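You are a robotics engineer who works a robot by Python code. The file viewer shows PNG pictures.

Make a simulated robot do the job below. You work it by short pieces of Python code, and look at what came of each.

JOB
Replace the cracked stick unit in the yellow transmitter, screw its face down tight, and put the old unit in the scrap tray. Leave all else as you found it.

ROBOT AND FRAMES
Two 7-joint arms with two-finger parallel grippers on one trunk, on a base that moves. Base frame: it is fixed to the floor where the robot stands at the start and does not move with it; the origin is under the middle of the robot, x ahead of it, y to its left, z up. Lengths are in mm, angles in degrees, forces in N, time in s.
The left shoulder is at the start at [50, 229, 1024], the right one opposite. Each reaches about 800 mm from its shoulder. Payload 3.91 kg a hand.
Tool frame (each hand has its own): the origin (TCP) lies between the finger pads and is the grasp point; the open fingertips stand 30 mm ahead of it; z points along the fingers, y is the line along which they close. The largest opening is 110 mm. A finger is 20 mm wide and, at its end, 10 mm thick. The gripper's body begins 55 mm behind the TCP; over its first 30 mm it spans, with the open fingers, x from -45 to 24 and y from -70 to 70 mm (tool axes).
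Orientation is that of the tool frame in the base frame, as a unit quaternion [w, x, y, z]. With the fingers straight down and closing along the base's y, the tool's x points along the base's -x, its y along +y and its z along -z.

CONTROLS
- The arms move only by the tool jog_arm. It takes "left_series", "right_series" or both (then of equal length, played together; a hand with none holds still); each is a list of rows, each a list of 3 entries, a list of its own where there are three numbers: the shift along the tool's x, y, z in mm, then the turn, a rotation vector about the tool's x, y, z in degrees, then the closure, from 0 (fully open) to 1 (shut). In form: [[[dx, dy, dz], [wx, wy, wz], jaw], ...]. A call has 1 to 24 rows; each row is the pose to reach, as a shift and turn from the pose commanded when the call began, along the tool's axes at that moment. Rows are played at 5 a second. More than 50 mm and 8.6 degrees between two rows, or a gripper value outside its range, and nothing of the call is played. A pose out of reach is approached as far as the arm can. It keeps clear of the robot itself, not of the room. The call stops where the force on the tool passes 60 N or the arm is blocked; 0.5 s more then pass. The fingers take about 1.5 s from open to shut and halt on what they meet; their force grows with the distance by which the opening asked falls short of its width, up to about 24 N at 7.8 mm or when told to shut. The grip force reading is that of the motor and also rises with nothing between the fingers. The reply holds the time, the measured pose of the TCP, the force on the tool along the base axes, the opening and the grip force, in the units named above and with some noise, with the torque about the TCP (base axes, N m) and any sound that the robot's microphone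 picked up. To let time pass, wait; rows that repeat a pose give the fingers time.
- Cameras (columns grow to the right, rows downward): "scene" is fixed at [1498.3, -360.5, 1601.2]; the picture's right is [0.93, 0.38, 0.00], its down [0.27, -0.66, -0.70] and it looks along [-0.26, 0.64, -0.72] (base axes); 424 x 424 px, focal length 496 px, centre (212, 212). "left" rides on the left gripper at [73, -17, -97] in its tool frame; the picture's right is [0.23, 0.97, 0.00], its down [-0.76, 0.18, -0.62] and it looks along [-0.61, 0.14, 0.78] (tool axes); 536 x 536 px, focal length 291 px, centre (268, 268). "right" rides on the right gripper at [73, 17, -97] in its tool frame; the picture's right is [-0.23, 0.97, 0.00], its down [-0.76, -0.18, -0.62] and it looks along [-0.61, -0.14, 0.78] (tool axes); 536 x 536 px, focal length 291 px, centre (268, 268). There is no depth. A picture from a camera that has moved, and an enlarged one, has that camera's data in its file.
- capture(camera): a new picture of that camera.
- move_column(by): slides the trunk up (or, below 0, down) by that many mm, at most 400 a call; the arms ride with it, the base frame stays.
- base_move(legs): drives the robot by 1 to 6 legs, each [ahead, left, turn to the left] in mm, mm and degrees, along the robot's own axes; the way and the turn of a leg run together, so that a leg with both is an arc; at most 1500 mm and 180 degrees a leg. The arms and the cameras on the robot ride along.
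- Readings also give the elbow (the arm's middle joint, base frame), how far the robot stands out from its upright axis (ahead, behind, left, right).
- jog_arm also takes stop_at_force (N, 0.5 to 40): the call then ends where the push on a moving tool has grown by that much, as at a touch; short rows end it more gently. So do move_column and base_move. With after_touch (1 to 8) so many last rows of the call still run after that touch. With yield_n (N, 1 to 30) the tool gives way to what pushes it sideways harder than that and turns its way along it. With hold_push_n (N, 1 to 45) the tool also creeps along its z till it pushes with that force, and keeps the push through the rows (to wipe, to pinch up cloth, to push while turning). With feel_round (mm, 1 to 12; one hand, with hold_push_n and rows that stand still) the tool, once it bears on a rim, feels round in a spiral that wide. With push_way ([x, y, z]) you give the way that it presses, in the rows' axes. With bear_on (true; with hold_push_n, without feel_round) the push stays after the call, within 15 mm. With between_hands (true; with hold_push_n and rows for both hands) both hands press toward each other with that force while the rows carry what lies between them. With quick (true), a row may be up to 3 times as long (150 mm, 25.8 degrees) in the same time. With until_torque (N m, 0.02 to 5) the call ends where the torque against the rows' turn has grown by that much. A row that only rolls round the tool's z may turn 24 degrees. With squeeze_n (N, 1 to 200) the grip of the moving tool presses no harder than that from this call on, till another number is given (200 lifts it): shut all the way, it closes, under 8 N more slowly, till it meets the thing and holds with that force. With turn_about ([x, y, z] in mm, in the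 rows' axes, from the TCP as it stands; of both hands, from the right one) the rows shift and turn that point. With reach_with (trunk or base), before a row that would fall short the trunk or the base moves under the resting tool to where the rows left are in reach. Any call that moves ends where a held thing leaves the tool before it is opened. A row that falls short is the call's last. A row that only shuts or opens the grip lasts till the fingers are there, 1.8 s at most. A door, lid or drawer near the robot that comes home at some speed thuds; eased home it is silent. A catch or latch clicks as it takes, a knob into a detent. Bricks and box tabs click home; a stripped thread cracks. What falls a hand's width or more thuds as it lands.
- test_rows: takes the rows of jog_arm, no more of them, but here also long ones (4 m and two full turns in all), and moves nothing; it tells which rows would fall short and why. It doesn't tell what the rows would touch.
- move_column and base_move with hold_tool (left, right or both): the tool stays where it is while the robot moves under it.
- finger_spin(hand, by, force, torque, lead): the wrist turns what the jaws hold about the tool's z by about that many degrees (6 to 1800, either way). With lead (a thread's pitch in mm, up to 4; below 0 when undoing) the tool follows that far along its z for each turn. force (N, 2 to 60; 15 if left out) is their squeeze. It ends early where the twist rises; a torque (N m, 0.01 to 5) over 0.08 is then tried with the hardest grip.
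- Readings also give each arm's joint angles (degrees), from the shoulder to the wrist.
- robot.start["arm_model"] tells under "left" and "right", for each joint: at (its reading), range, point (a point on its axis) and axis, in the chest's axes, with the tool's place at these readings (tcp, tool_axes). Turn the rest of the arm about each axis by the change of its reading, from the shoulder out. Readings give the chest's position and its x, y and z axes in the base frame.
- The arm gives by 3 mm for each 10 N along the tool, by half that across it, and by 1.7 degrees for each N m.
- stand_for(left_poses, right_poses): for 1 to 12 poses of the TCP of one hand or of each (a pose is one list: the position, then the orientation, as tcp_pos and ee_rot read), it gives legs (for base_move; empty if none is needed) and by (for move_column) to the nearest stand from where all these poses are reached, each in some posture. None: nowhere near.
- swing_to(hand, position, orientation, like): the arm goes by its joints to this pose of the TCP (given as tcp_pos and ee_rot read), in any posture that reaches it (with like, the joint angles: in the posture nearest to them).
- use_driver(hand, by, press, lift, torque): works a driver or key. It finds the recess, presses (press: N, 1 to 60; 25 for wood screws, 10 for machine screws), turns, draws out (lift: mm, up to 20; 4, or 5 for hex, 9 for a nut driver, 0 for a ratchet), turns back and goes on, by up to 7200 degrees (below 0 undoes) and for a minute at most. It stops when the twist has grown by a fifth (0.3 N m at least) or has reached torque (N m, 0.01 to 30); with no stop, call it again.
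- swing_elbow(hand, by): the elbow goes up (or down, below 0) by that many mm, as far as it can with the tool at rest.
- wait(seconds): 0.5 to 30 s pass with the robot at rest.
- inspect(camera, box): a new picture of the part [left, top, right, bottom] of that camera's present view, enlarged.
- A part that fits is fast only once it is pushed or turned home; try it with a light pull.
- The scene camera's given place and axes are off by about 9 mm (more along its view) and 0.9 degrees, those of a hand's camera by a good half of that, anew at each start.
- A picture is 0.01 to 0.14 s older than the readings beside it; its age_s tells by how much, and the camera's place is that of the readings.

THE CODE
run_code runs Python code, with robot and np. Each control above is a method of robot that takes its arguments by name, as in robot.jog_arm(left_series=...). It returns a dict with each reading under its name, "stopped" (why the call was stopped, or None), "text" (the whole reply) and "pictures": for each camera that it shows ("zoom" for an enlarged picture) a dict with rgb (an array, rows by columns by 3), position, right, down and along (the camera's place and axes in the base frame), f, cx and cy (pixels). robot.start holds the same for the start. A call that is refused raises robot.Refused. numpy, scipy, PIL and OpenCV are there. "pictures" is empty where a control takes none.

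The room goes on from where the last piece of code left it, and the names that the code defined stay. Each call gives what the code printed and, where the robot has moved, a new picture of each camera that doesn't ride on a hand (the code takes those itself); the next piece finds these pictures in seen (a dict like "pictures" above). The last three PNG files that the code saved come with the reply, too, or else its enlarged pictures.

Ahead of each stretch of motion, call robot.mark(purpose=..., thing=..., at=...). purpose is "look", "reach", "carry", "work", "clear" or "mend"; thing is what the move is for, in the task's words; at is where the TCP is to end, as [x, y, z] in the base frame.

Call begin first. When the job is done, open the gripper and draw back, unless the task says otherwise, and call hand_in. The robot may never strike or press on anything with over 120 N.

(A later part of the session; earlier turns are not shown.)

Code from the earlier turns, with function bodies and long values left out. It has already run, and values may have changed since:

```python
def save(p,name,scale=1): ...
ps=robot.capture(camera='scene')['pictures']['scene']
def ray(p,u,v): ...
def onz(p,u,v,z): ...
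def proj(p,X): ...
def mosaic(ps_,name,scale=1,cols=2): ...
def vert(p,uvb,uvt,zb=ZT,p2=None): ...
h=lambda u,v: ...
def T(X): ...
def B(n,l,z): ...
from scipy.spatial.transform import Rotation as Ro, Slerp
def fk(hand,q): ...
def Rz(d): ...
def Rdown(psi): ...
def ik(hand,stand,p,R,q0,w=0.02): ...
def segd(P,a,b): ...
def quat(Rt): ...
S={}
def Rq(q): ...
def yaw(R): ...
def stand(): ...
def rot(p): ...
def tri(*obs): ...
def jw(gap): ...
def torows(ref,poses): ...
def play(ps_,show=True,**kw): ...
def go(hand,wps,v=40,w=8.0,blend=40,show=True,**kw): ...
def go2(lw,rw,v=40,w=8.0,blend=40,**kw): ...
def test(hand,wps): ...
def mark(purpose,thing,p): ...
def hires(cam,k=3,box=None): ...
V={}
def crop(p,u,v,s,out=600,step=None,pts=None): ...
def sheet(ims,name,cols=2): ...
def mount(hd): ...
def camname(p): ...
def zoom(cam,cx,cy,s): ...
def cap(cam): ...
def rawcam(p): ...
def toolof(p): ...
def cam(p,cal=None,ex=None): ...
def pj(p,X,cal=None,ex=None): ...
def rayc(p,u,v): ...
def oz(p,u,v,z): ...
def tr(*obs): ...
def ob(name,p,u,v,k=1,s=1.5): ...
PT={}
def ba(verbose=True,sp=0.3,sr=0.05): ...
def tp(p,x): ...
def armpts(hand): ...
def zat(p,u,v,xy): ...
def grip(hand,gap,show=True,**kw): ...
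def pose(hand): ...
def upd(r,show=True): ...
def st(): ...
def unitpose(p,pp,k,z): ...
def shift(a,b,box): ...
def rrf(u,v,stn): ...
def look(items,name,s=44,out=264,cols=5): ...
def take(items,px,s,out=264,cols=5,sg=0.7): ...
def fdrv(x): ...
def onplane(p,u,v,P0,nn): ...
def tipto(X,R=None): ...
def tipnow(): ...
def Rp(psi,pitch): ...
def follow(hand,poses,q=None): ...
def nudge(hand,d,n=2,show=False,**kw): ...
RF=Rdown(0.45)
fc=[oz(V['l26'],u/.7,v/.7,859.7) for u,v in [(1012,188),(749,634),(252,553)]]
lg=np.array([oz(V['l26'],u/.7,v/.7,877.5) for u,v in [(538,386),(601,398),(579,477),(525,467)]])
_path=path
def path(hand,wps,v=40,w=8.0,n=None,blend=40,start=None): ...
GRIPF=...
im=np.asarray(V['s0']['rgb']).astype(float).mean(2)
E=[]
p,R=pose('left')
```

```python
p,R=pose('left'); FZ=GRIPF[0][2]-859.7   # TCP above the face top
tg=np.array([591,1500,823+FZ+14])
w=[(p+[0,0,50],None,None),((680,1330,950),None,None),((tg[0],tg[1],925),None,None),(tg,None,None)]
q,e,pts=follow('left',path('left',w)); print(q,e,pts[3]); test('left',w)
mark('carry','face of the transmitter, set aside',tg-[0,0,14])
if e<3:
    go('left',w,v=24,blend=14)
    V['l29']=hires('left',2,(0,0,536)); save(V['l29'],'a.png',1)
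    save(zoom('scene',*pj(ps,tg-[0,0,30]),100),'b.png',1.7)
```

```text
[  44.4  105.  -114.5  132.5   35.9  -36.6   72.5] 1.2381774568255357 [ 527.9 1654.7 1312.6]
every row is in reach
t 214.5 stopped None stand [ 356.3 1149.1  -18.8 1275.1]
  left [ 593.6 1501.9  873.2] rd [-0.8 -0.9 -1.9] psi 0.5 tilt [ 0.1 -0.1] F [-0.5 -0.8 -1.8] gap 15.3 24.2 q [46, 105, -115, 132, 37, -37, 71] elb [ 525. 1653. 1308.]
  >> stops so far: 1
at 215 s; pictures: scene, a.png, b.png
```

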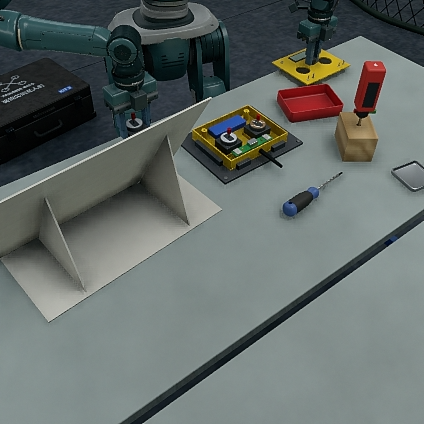

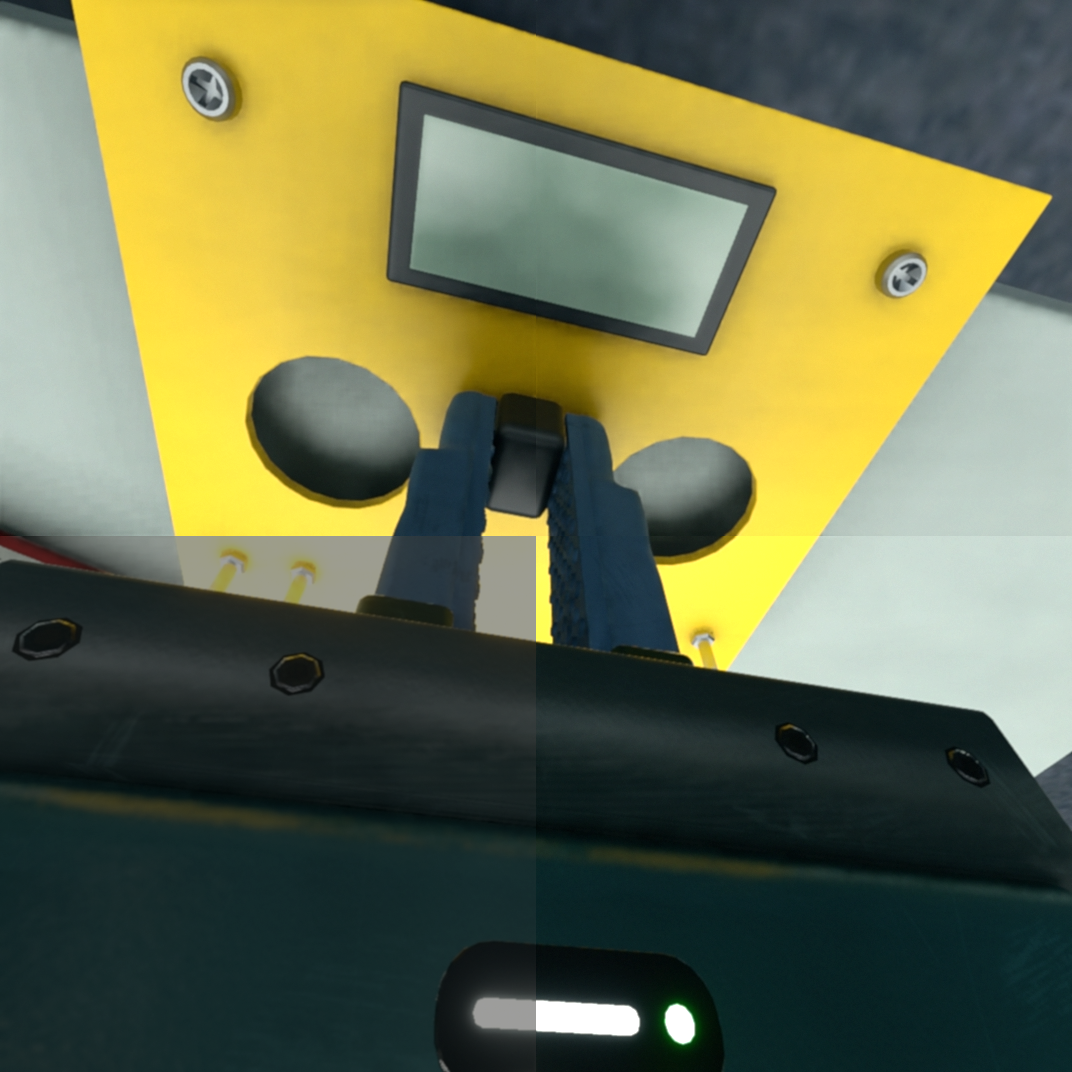

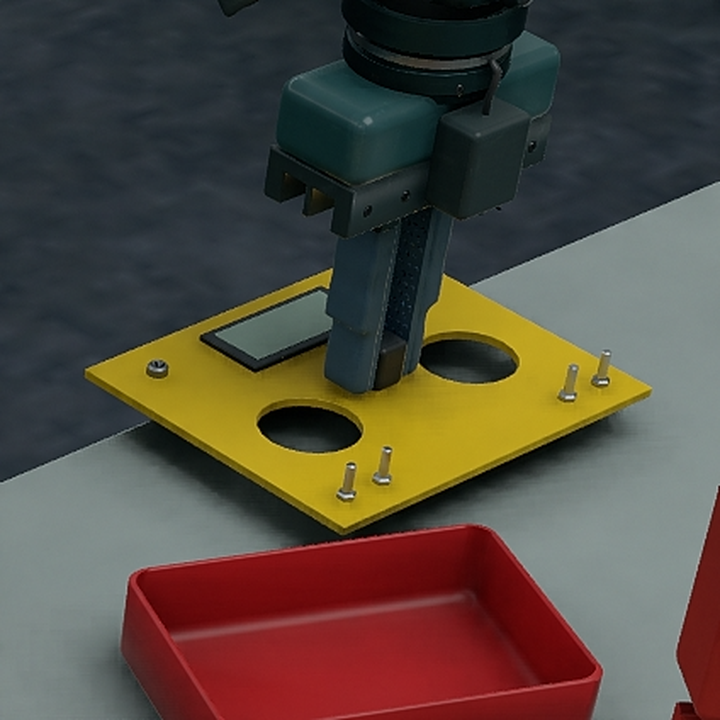

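```python
p,R=pose('left')
print('edge',[oz(V['l29'],u,v,820)[:2] for u,v in [(30,2),(72,13),(997,282),(1070,300)]],'screws',[oz(V['l29'],u,v,p[2]-FZ+4)[:2] for u,v in [(206,89),(906,275)]])
go('left',[((590,1501,823+FZ+4),None,None),((590,1501,823+FZ-2.5),None,None)],v=4,blend=1,stop_at_force=3)
print(pose('left')[0][2]-FZ)
save(zoom('scene',*pj(ps,tg-[0,0,35]),90),'a.png',1.7)
V['s30']=hires('scene',2,(180,80,120)); save(V['s30'],'b.png',1.4)
```

```text
edge [array([ 536. , 1391.8]), array([ 535.8, 1399.2]), array([ 535.5, 1608.1]), array([ 534.8, 1629.1])] screws [array([ 539.2, 1432.3]), array([ 537.1, 1571. ])]
t 216.5 stopped stopped in row 7 (left hand): the force on the tool changed by as much as was asked; the commanded pose now lies on the row's line, as far along as the tool got stand [ 356.2 1149.1  -18.8 1275.1]
  left [ 590.  1499.9  857. ] rd [-0.5  0.1 -0.8] psi 0.4 tilt [ 0.  -0.1] F [ 0.5 -0.5  1.1] gap 15.3 23.8 q [46, 102, -118, 130, 33, -36, 76] elb [ 536. 1655. 1298.]
  >> stops so far: 1
  >> stopped in row 7 (left hand): the force on the tool changed by as much as was asked; the commanded pose now lies on the row's line, as far along as the tool got
821.6521373261195
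at 217 s; pictures: scene, a.png, b.png
```

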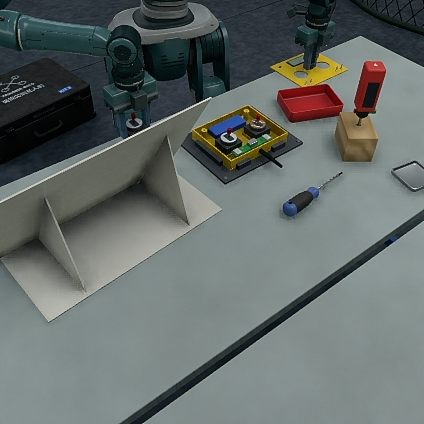

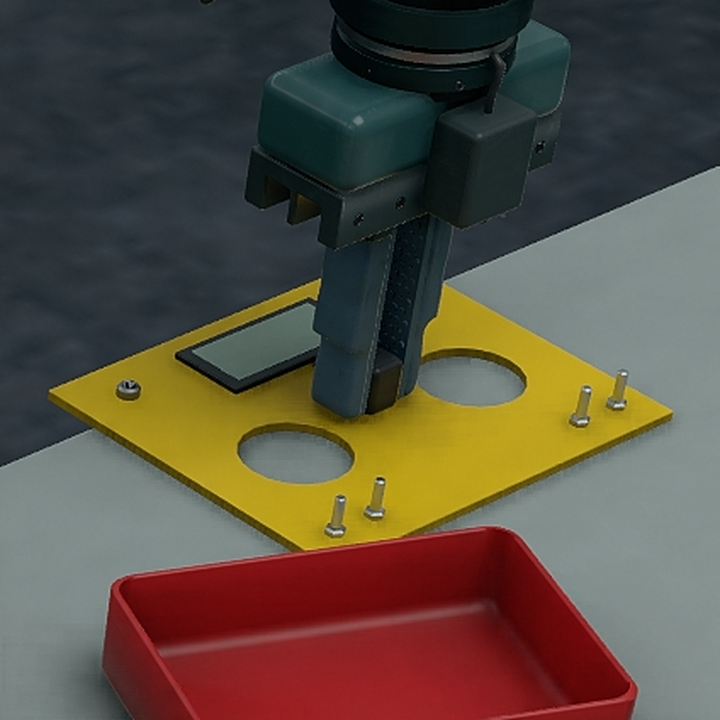

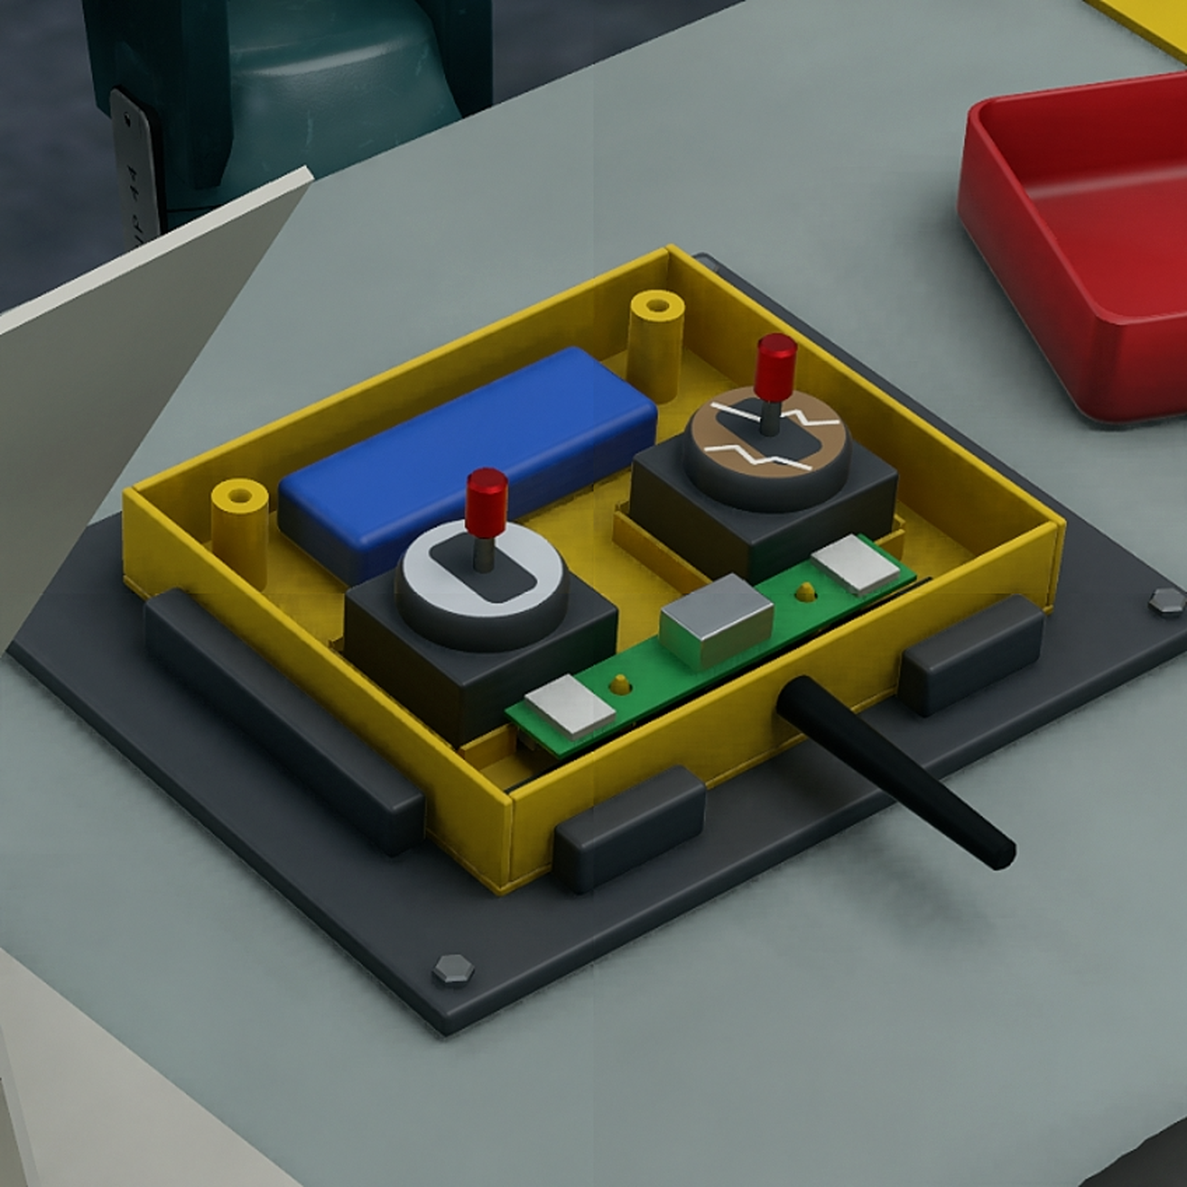

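```python
can=onplane(V['s30'],718/1.4,607/1.4,np.array([790,1105.,0]),np.array([0,1.,0])); print(can)
V['l30']=hires('left',2,(0,0,536)); FACE2=pose('left')
mark('clear','face of the transmitter',FACE2[0]+[0,0,60])
grip('left',26,False)
mark('reach','green strip over the plugs',(can[0],can[1],876))
p,R=pose('left')
go('left',[(p+[0,0,85],None,30),((can[0]-25,can[1]+45,965),RF,36),((can[0],can[1],935),None,None)],v=35,blend=25)
V['l31']=hires('left',3,(70,40,390)); save(V['l31'],'a.png',0.75)
save(zoom('scene',310,68,90),'b.png',1.3)
```

```text
[ 790.1 1105.   853.7]
t 218.3 stopped None stand [ 356.6 1149.1  -18.8 1275.1]
  left [ 605.9 1472.5  942. ] rd [-1.5 -0.3 -0.7] psi 0.5 tilt [-0. -0.] F [ 0.1 -0.8  0.7] gap 29.4 0.0 q [44, 114, -101, 144, 51, -46, 64] elb [ 499. 1651. 1348.]
  >> left hand out of reach, approached as far as the arm can: row 5 (row 5: joint 4 at its end (1 is at the shoulder); short by 33.0 mm and 0.0 degrees)
  >> stops so far: 1
at 218 s; pictures: scene, a.png, b.png
```

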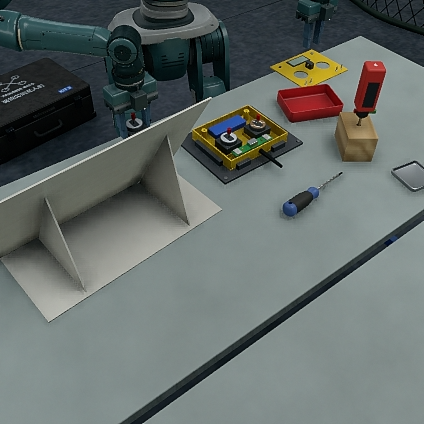

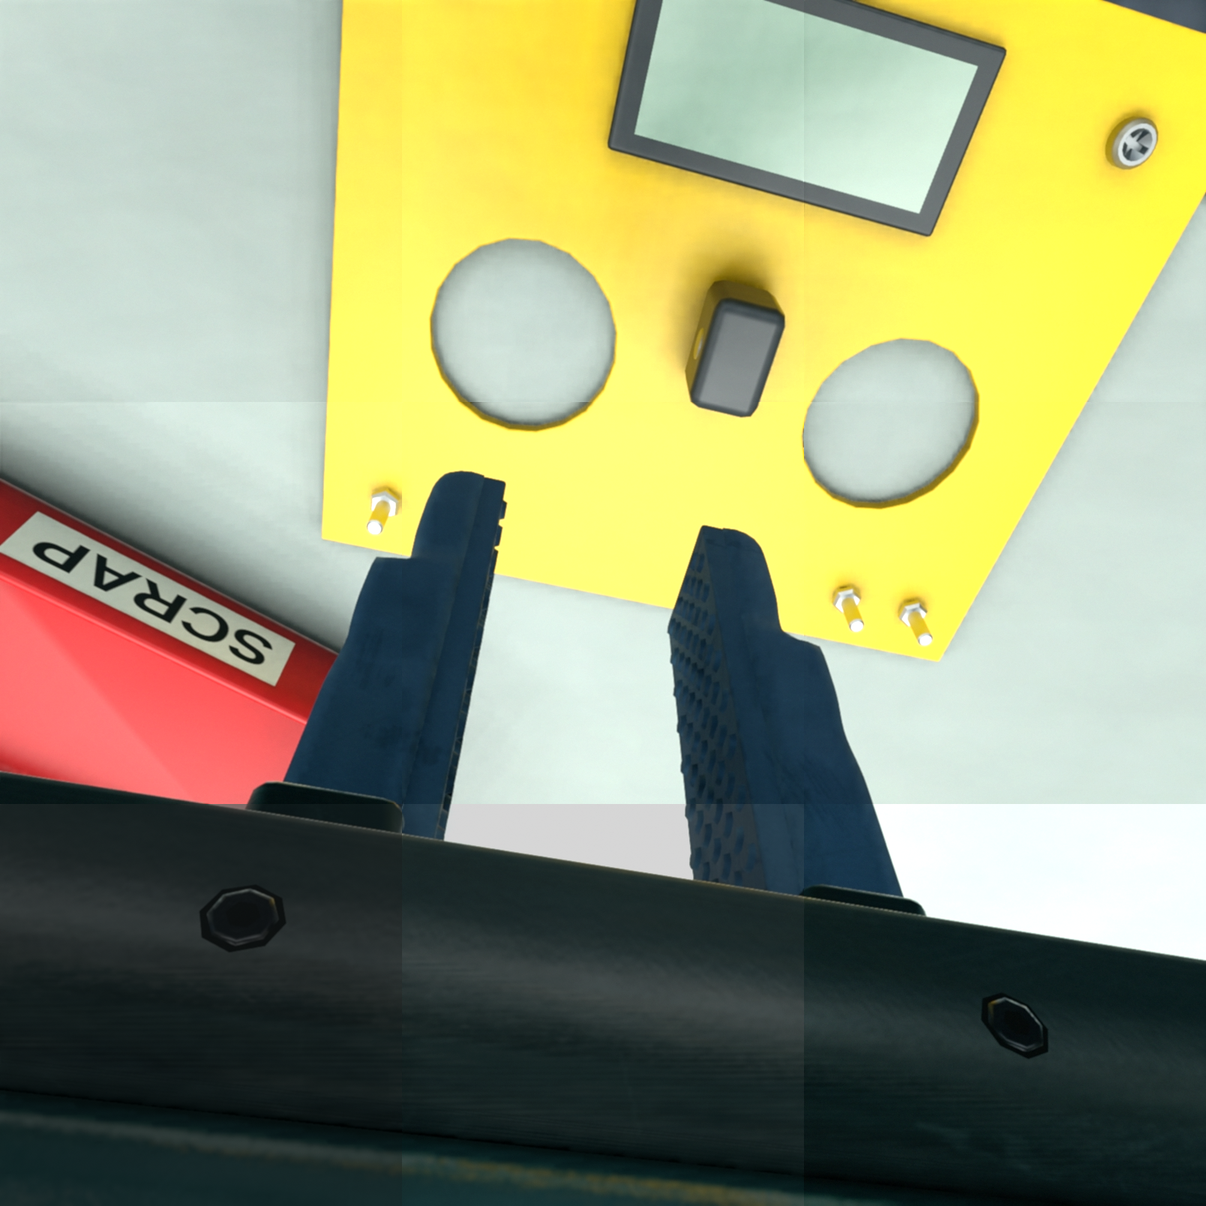

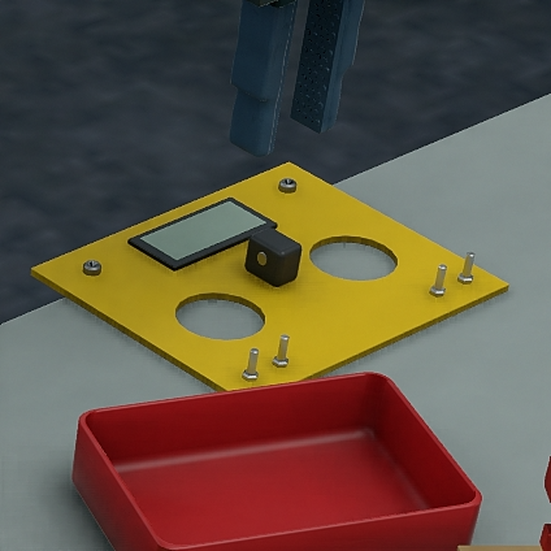

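```python
print(S['text'][-420:])
w=[((700,1385,948),None,None),((can[0],can[1],955),RF,36)]
q,e,pts=follow('left',path('left',w,blend=80)); print(q,e,pts[3]); test('left',w)
go('left',w,v=35,blend=80)
V['l32']=hires('left',3,(100,30,330)); save(V['l32'],'a.png',0.75)
```

```text
.0, 47.5, -83.1, 118.2, -120.9, 83.7, -127.8]
right_elbow: [706.4, 344.6, 1144.4]
left joints allow a turn about the tool's z of: [350.0, -140.0]
trunk travel left (down, up): [-494.0, 9.0]
robot x, y, heading: [888.3, 804.7, -49.3]
stands out: [395.0, 295.0, 584.0, 506.0]
chest position: [890.5, 809.1, 1275.1]
chest axes: [[0.6537, -0.7568, -0.0004], [0.7568, 0.6537, -0.0001], [0.0004, -0.0002, 1.0]]
stops so far: 1
[ 65.6  31.1 -83.5 101.4  68.4 -87.9  88.8] 0.002826293443830208 [ 762.5 1403.9 1163.4]
every row is in reach
t 221.7 stopped None stand [ 356.1 1148.9  -18.8 1275. ]
  left [ 789.8 1101.4  955.8] rd [ 0.2 -0.6 -0.3] psi -0.1 tilt [-0.2 -0.2] F [-0.6 -0.1  0.4] gap 36.4 0.1 q [66, 30, -83, 101, 68, -88, 88] elb [ 765. 1401. 1161.]
  >> stops so far: 1
at 222 s; pictures: scene, a.png
```

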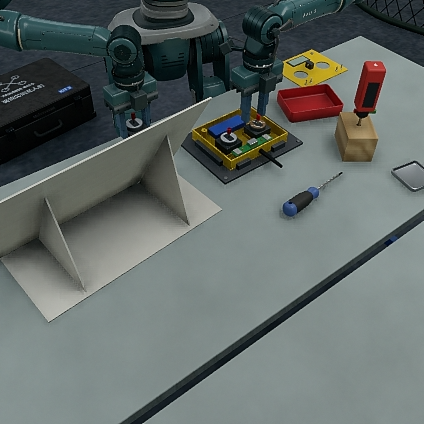

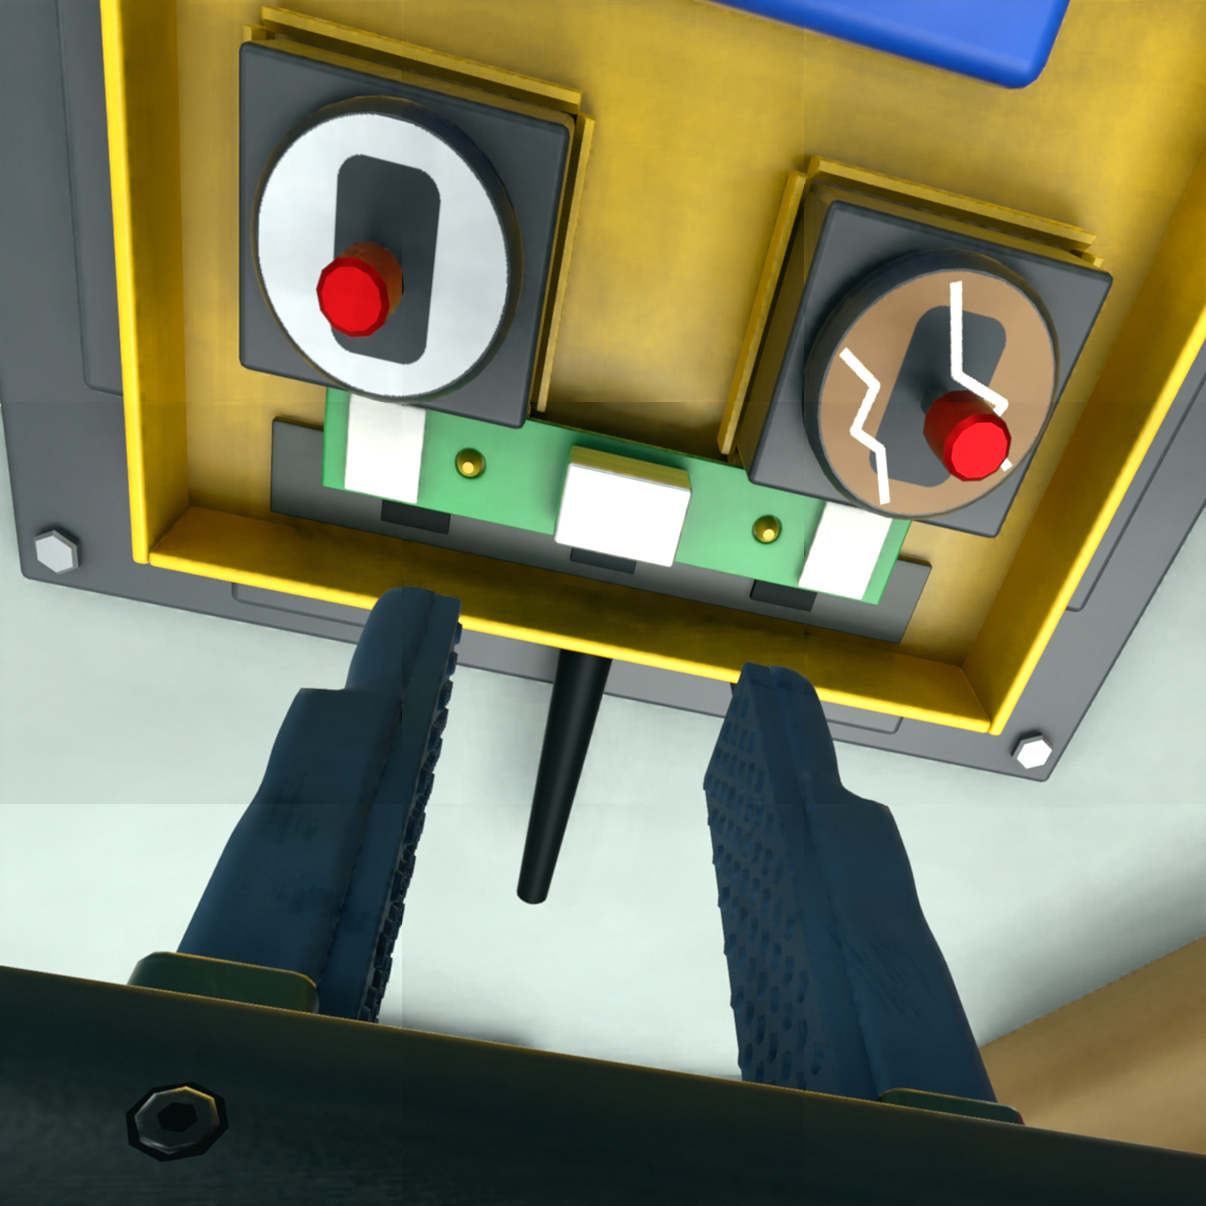

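```python
for k,uv in [('boltFR',(55,552)),('boltFL',(1034,753)),('redR',(351,297)),('redL',(977,447))]:
    print(k,oz(V['l32'],uv[0]/.75,uv[1]/.75,PT[k][2])-PT[k])
IN={}
for k,s_,l_ in [('can_nr',(660,612),(570,461)),('can_nl',(732,572),(690,489)),('can_fl',(775,603),(671,567)),('can_fr',(700,643),(555,538)),('pegR',(621,677),(468,466)),('pegL',(806,585),(767,533)),('st_fr',(560,753),(323,486)),('st_fl',(916,574),(877,604)),('wall',(614,512),(792,172)),
   ('o_nr',(632,457),(833,201)),('o_fr',(750,547),(748,481)),('o_fl',(898,473),(994,538)),('case_fr',(503,797),(135,560)),('case_fl',(1066,520),(997,733)),('bossR',(240,495),None),('bossL',(657,304),None)]:
    if l_: X,e=tr((V['s30'],s_[0]/1.4,s_[1]/1.4),(V['l32'],l_[0]/.75,l_[1]/.75))
    else: X,e=oz(V['s30'],s_[0]/1.4,s_[1]/1.4,856.5),0
    IN[k]=X; print(k,X,e)
CAN=np.mean([IN['can_'+k] for k in('nr','nl','fl','fr')],0); print(CAN, np.degrees(np.arctan2(*(IN['st_fl']-IN['st_fr'])[1::-1]))-90)
OLD,OLDA=unitpose(V['l32'],[(833,200),(1114,275),(995,539),(747,481)],0.75,855)
V['l32p']=zoom('left',100+615/1206*330,30+500/1206*330,110); save(V['l32p'],'a.png',2)
V['s32p']=zoom('scene',252,143,56); save(V['s32p'],'b.png',2.4)
```

```text
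boltFR [0.1 0.7 0. ]
boltFL [0.9 1.3 0. ]
redR [0.6 1.3 0. ]
redL [0.4 1.1 0. ]
can_nr [ 782.1 1094.2  852.2] [0.6 0.6]
can_nl [ 781.7 1117.2  853.7] [0.4 0.4]
can_fl [ 797.1 1117.7  853.7] [0.4 0.4]
can_fr [ 797.  1094.3  852.3] [0.6 0.6]
pegR [ 789.7 1075.9  845.7] [0.3 0.3]
pegL [ 789.  1135.6  845.9] [0.4 0.4]
st_fr [ 800.7 1048.4  843. ] [0.5 0.5]
st_fl [ 799.1 1163.5  843.1] [0.6 0.6]
wall [ 731.1 1122.2  838.6] [0. 0.]
o_nr [ 732.2 1126.8  854.3] [0.6 0.6]
o_fr [ 777.4 1126.9  854.4] [0.7 0.7]
o_fl [ 776.9 1175.8  855.2] [0.7 0.7]
case_fr [ 817.7 1016.7  856.8] [0.6 0.6]
case_fl [ 816.4 1195.5  855.9] [0.3 0.3]
bossR [ 689.2 1035.6  856.5] 0
bossL [ 687.2 1171.5  856.5] 0
[ 789.5 1105.9  853. ] 0.7928746001123415
[ 754.8 1151.8  855. ] [45.4 49.  45.7 49.6] [0.1 0.7 0.8 0.3]
at 222 s; pictures: a.png, b.png
```

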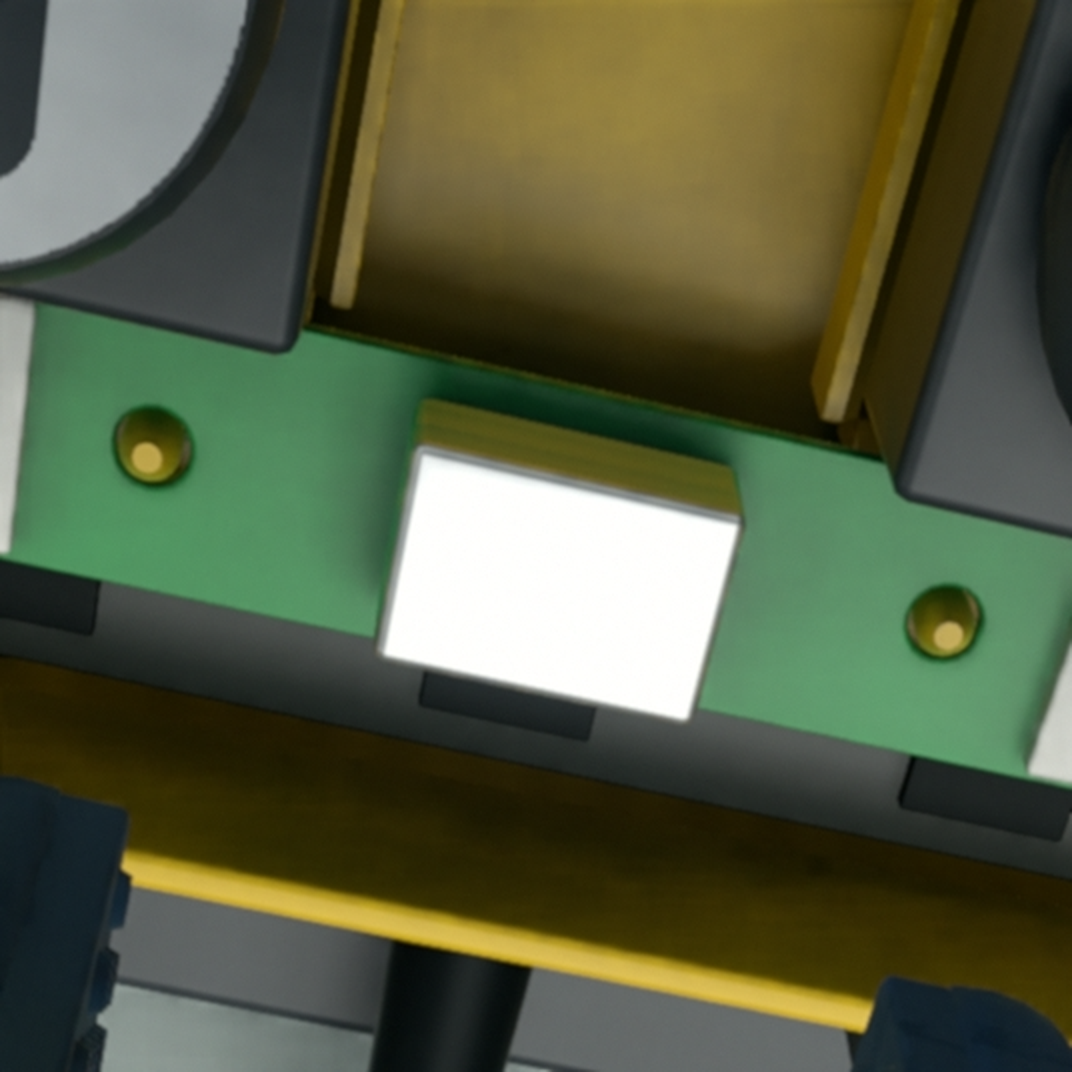

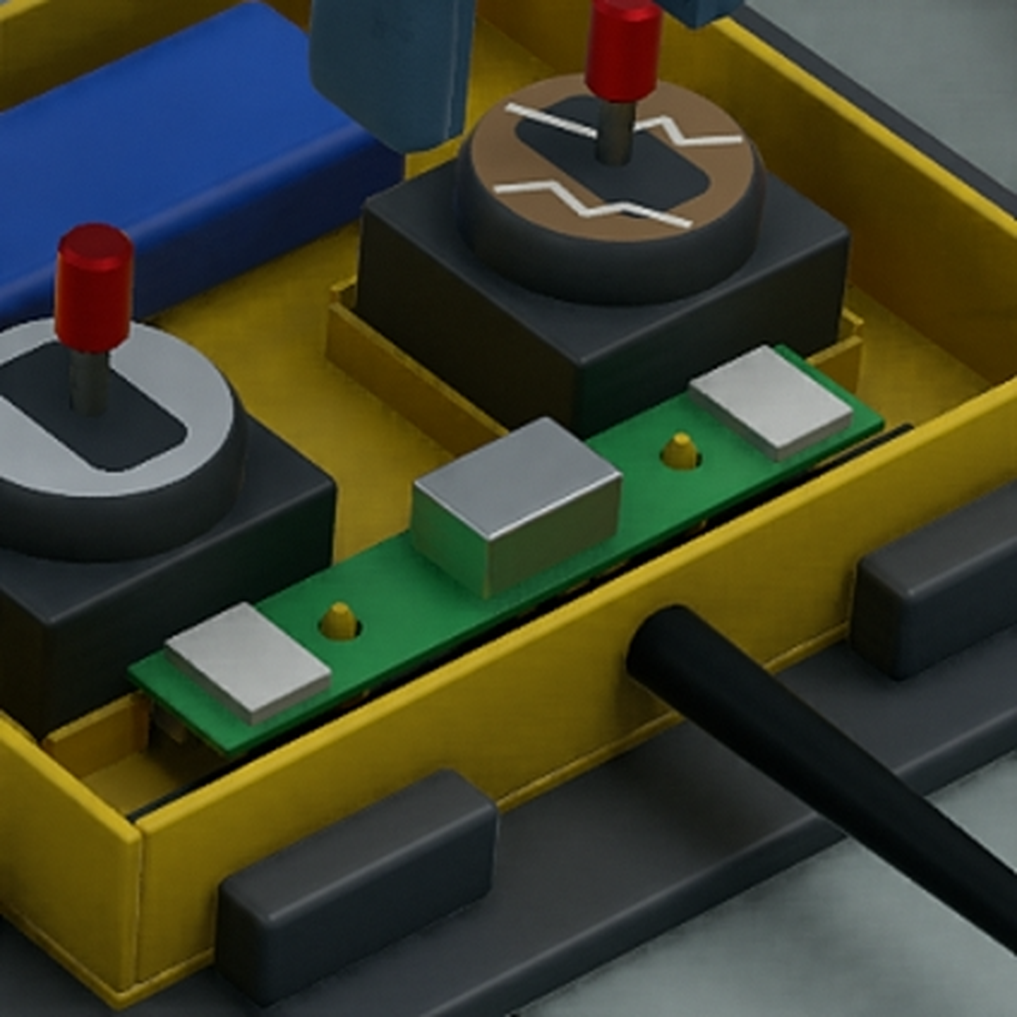

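```python
RS=Rdown(0.7); tg=np.array([790.8,1106.0,874.6])
go('left',[(tg+[0,0,24],RS,30)],v=16)
go('left',[(tg+[0,0,14],RS,None),(tg,None,None)],v=5,blend=2,stop_at_force=4)
if not S['stopped']:
    grip('left',0); GRIPS=pose('left'); V['l33']=zoom('left',266,250,268); save(V['l33'],'a.png',2)
```

```text
t 223.3 stopped None stand [ 356.2 1149.1  -18.8 1275. ]
  left [ 787.9 1106.8  898.1] rd [ 0.3  1.2 -1.7] psi 1.1 tilt [-0.   0.2] F [ 0.1 -0.   0.5] gap 28.9 0.0 q [60, 29, -86, 96, 63, -83, 87] elb [ 750. 1398. 1136.]
  >> stops so far: 1
t 225.1 stopped None stand [ 356.  1149.1  -18.8 1274.7]
  left [ 792.4 1106.5  875.6] rd [-1.5 -0.8 -0.7] psi 0.6 tilt [-0.3 -0.1] F [-0.1  0.2  1.1] gap 29.0 0.1 q [59, 28, -87, 92, 62, -79, 85] elb [ 746. 1396. 1130.]
  >> stops so far: 1
t 225.6 stopped None stand [ 356.1 1149.   -18.8 1274.6]
  left [ 791.9 1106.   875.6] rd [-1.2 -0.3 -0.4] psi 0.5 tilt [ 0.2 -0.4] F [-0.3 -0.4  1.8] gap 23.0 24.2 q [59, 29, -87, 93, 62, -79, 86] elb [ 745. 1396. 1128.]
  >> left_mean force: [0.4, -0.15, 0.89]
  >> stops so far: 1
at 226 s; pictures: scene, a.png
```

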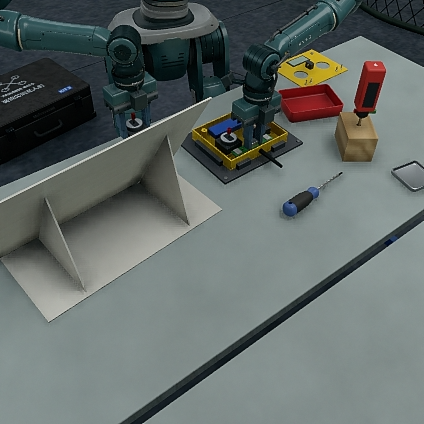

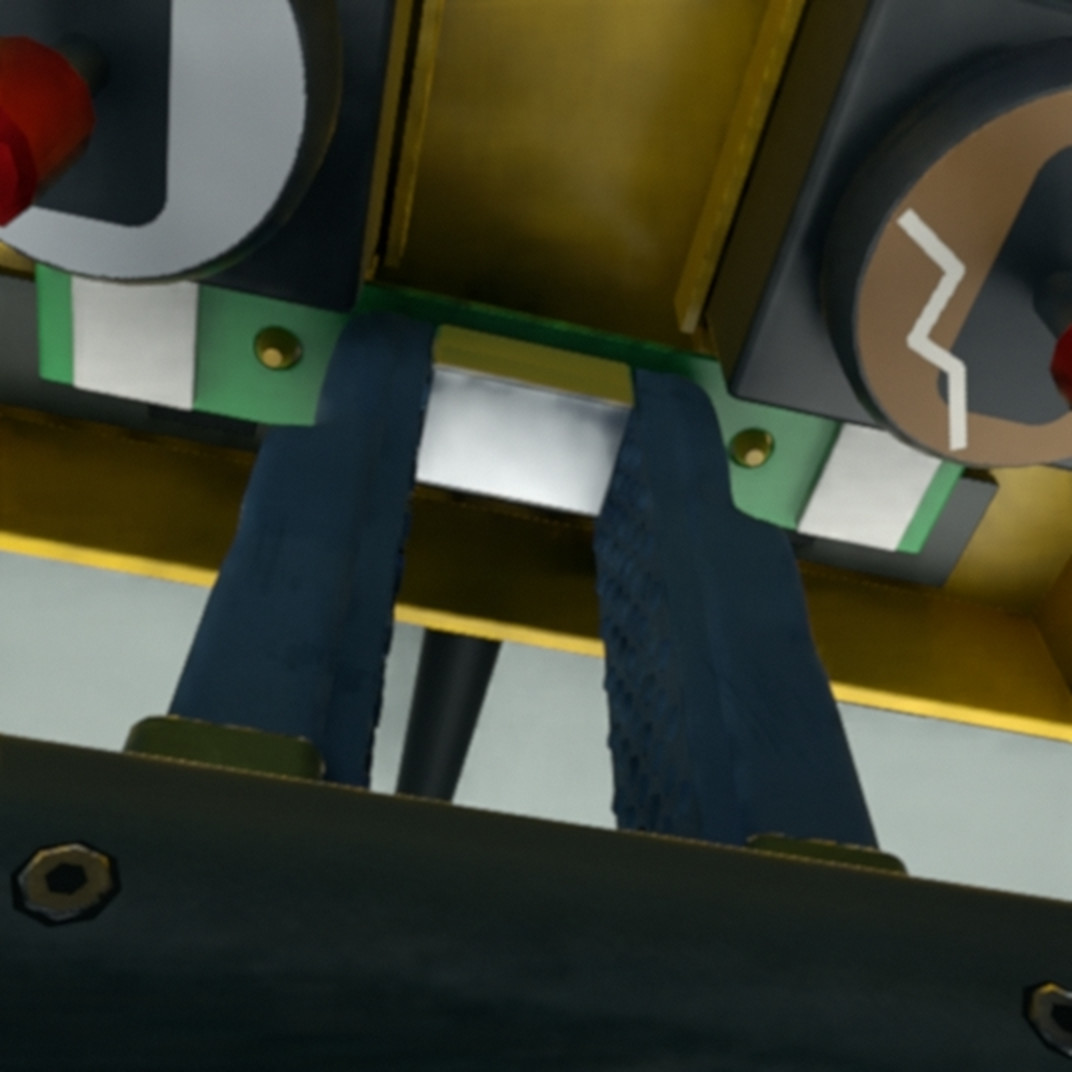

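```python
print('antenna tip',oz(V['l32'],532/.75,897/.75,843),'sd',oz(V['r13'],900/.55,465/.55,835))
mark('carry','green strip, set aside',(928,1106,854))
nudge('left',[0,0,9],4,True,stop_at_force=12)
V['l34']=zoom('left',266,250,268); print(shift(V['l33'],V['l34'],(200,150,330,260)))
if not S['stopped']:
    p,R=pose('left')
    go('left',[(p+[5,0,40],None,None),((928,1106,915),RS,None),((928,1106,868),None,None)],v=22,blend=14)
save(zoom('scene',275,160,110),'a.png',2); V['l35']=zoom('left',266,250,268); mosaic([V['l34'],V['l35']],'b.png',1.2)
```

```text
antenna tip [ 895.2 1107.8  843. ] sd [ 970.5 1069.1  835. ]
t 226.8 stopped None stand [ 356.2 1149.1  -18.8 1274.6]
  left [ 791.3 1106.5  883.6] rd [-0.8  0.9  0.3] psi 0.6 tilt [ 0.  -0.4] F [-0.3  0.5 -1.1] gap 23.0 23.8 q [60, 29, -87, 94, 62, -80, 86] elb [ 749. 1401. 1133.]
  >> stops so far: 1
(0, 0, 1.0)
t 229.5 stopped None stand [ 356.2 1149.   -18.8 1274.9]
  left [ 928.9 1106.   868.4] rd [-2.2  0.4 -0.3] psi 0.6 tilt [0.  0.1] F [ 0.2 -0.3 -0.5] gap 23.0 24.4 q [63, 18, -83, 56, 70, -75, 58] elb [ 756. 1341. 1140.]
  >> stops so far: 1
at 230 s; pictures: scene, a.png, b.png
```

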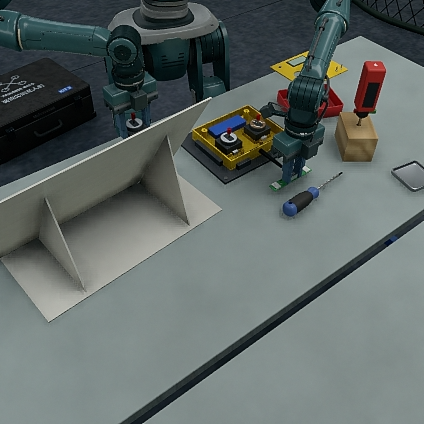

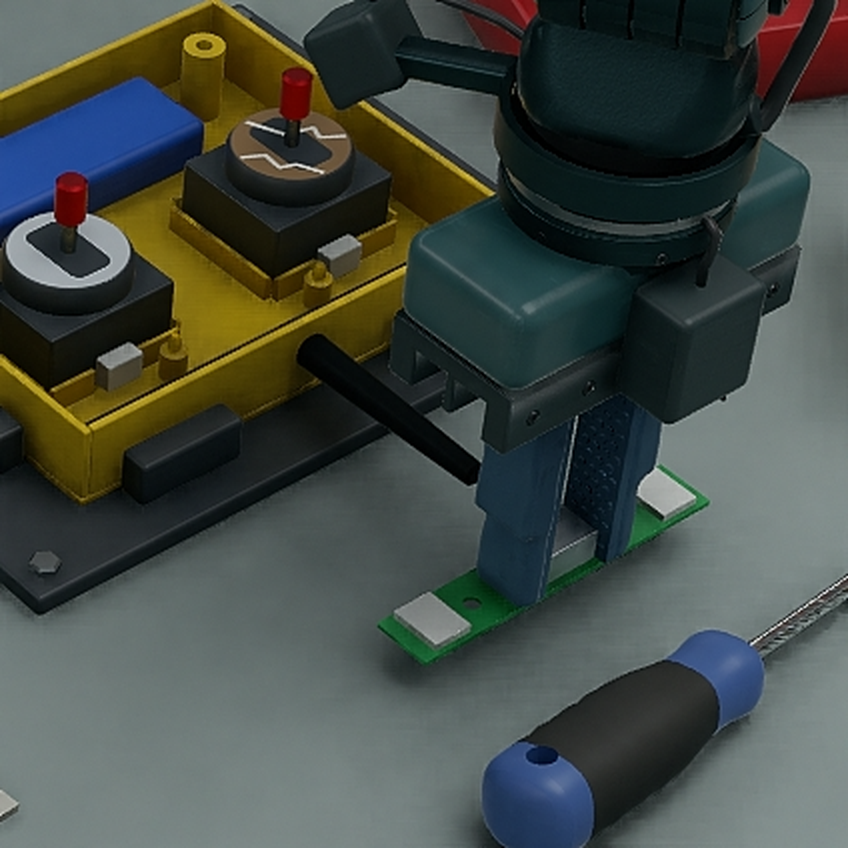

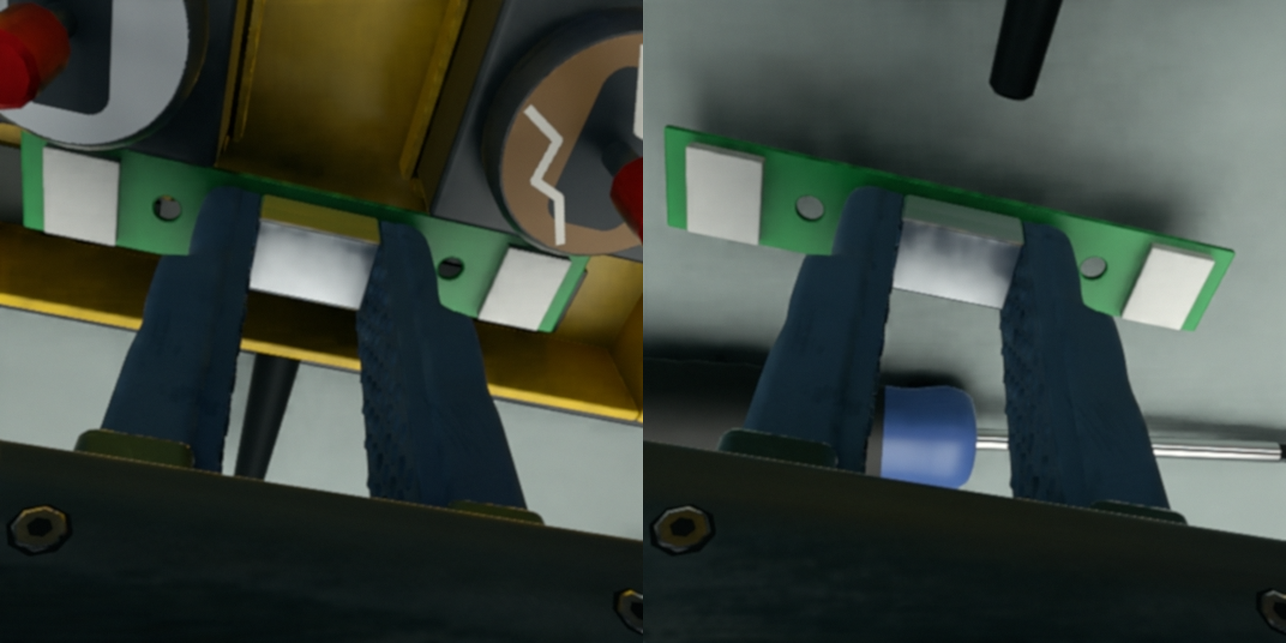

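```python
go('left',[((928.5,1106,857),None,None),((928.5,1106,851),None,None)],v=4,blend=1,stop_at_force=2.5)
STRIP2=pose('left'); mark('clear','green strip',STRIP2[0]+[0,0,70]); grip('left',33,False)
mark('reach','cracked stick unit',(754.8,1151.6,871))
p,R=pose('left'); RU=Rdown(0.55)
go('left',[(p+[0,0,92],None,42),((754.8,1151.6,950),RU,55),((754.8,1151.6,905),None,None)],v=28,blend=18)
V['l36']=zoom('left',266,215,268); save(V['l36'],'a.png',2)
```

```text
t 231.4 stopped stopped in row 7 (left hand): the force on the tool changed by as much as was asked; the commanded pose now lies on the row's line, as far along as the tool got stand [ 356.1 1149.   -18.8 1274.9]
  left [ 927.4 1106.1  853.5] rd [ 0.   0.2 -0.7] psi 0.6 tilt [-0.1  0.1] F [-0.2  0.3  0.9] gap 23.0 24.6 q [62, 17, -83, 54, 69, -74, 57] elb [ 753. 1332. 1135.]
  >> stops so far: 1
  >> stopped in row 7 (left hand): the force on the tool changed by as much as was asked; the commanded pose now lies on the row's line, as far along as the tool got
t 235.0 stopped None stand [ 356.2 1149.1  -18.8 1274.7]
  left [ 754.5 1149.2  905.8] rd [ 1.  -0.5 -2. ] psi 0.5 tilt [0.  0.3] F [-0.3 -0.2  0.2] gap 53.5 0.0 q [58, 38, -86, 109, 61, -84, 91] elb [ 739. 1443. 1139.]
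  >> stops so far: 1
at 235 s; pictures: scene, a.png
```

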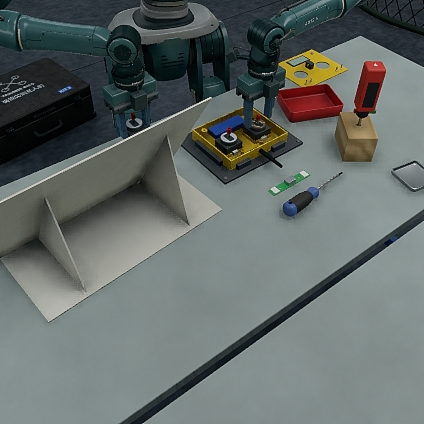

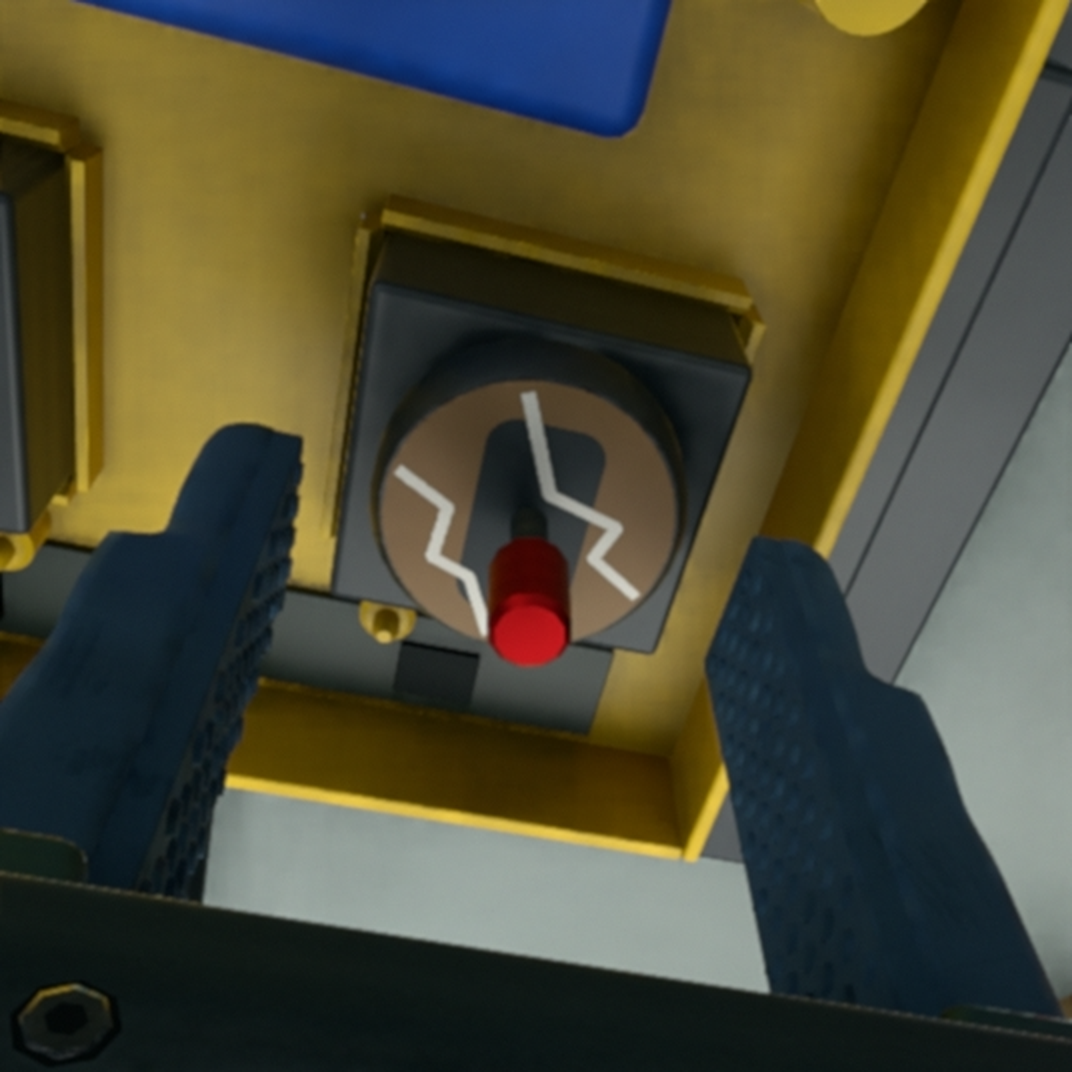

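```python
OLD,OLDA=unitpose(V['l36'],[(373,279),(753,366),(655,655),(333,597)],2,855)
p,R=pose('left'); d=OLD-p
nudge('left',[d[0],d[1],-14],3); print(pose('left')[0]-OLD)
p,R=pose('left'); d=OLD-p
go('left',[(p+[d[0]*.7,d[1]*.7,-4],None,None),(np.r_[p[:2]+d[:2]*.7,871],None,None)],v=5,blend=1,stop_at_force=4)
if not S['stopped']:
    grip('left',0); GRIPO=pose('left'); V['l37']=zoom('left',266,250,268)
    mark('carry','cracked stick unit to the scrap tray',(737,1352,864))
    nudge('left',[0,0,12],4,True,stop_at_force=14)
    V['l38']=zoom('left',266,250,268); print(shift(V['l37'],V['l38'],(200,180,330,330))); mosaic([V['l37'],V['l38']],'a.png',1.2)
```

```text
[ 754.7 1150.8  855. ] [46.5 49.4 46.1 49.4] [1.3 0.8 1.2 1.3]
[ 0.7  0.2 35.7]
t 237.5 stopped None stand [ 356.1 1149.   -18.8 1274.8]
  left [ 756.4 1151.1  870.4] rd [-1.3 -0.6  0.9] psi 0.5 tilt [-0.   0.4] F [0.2 0.4 0.6] gap 53.4 0.1 q [54, 37, -87, 105, 58, -80, 89] elb [ 733. 1443. 1124.]
  >> stops so far: 1
t 238.4 stopped None stand [ 356.2 1149.1  -18.8 1274.7]
  left [ 755.  1151.9  870.5] rd [-0.7 -1.1 -0.3] psi 0.6 tilt [0.  0.2] F [-0.5 -0.8 -0.4] gap 49.1 23.9 q [54, 37, -87, 105, 58, -80, 89] elb [ 733. 1443. 1124.]
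  >> left_mean force: [-0.29, -0.21, 0.83]
  >> stops so far: 1
t 239.5 stopped None stand [ 356.2 1149.1  -18.8 1274.6]
  left [ 756.1 1151.4  881.5] rd [-1.  -0.4  0.1] psi 0.6 tilt [0.1 0.2] F [ 0.5 -0.9 -0.5] gap 49.1 23.4 q [56, 37, -88, 106, 59, -81, 90] elb [ 736. 1443. 1129.]
  >> stops so far: 1
(0, 0, 0.99)
at 240 s; pictures: scene, a.png
```

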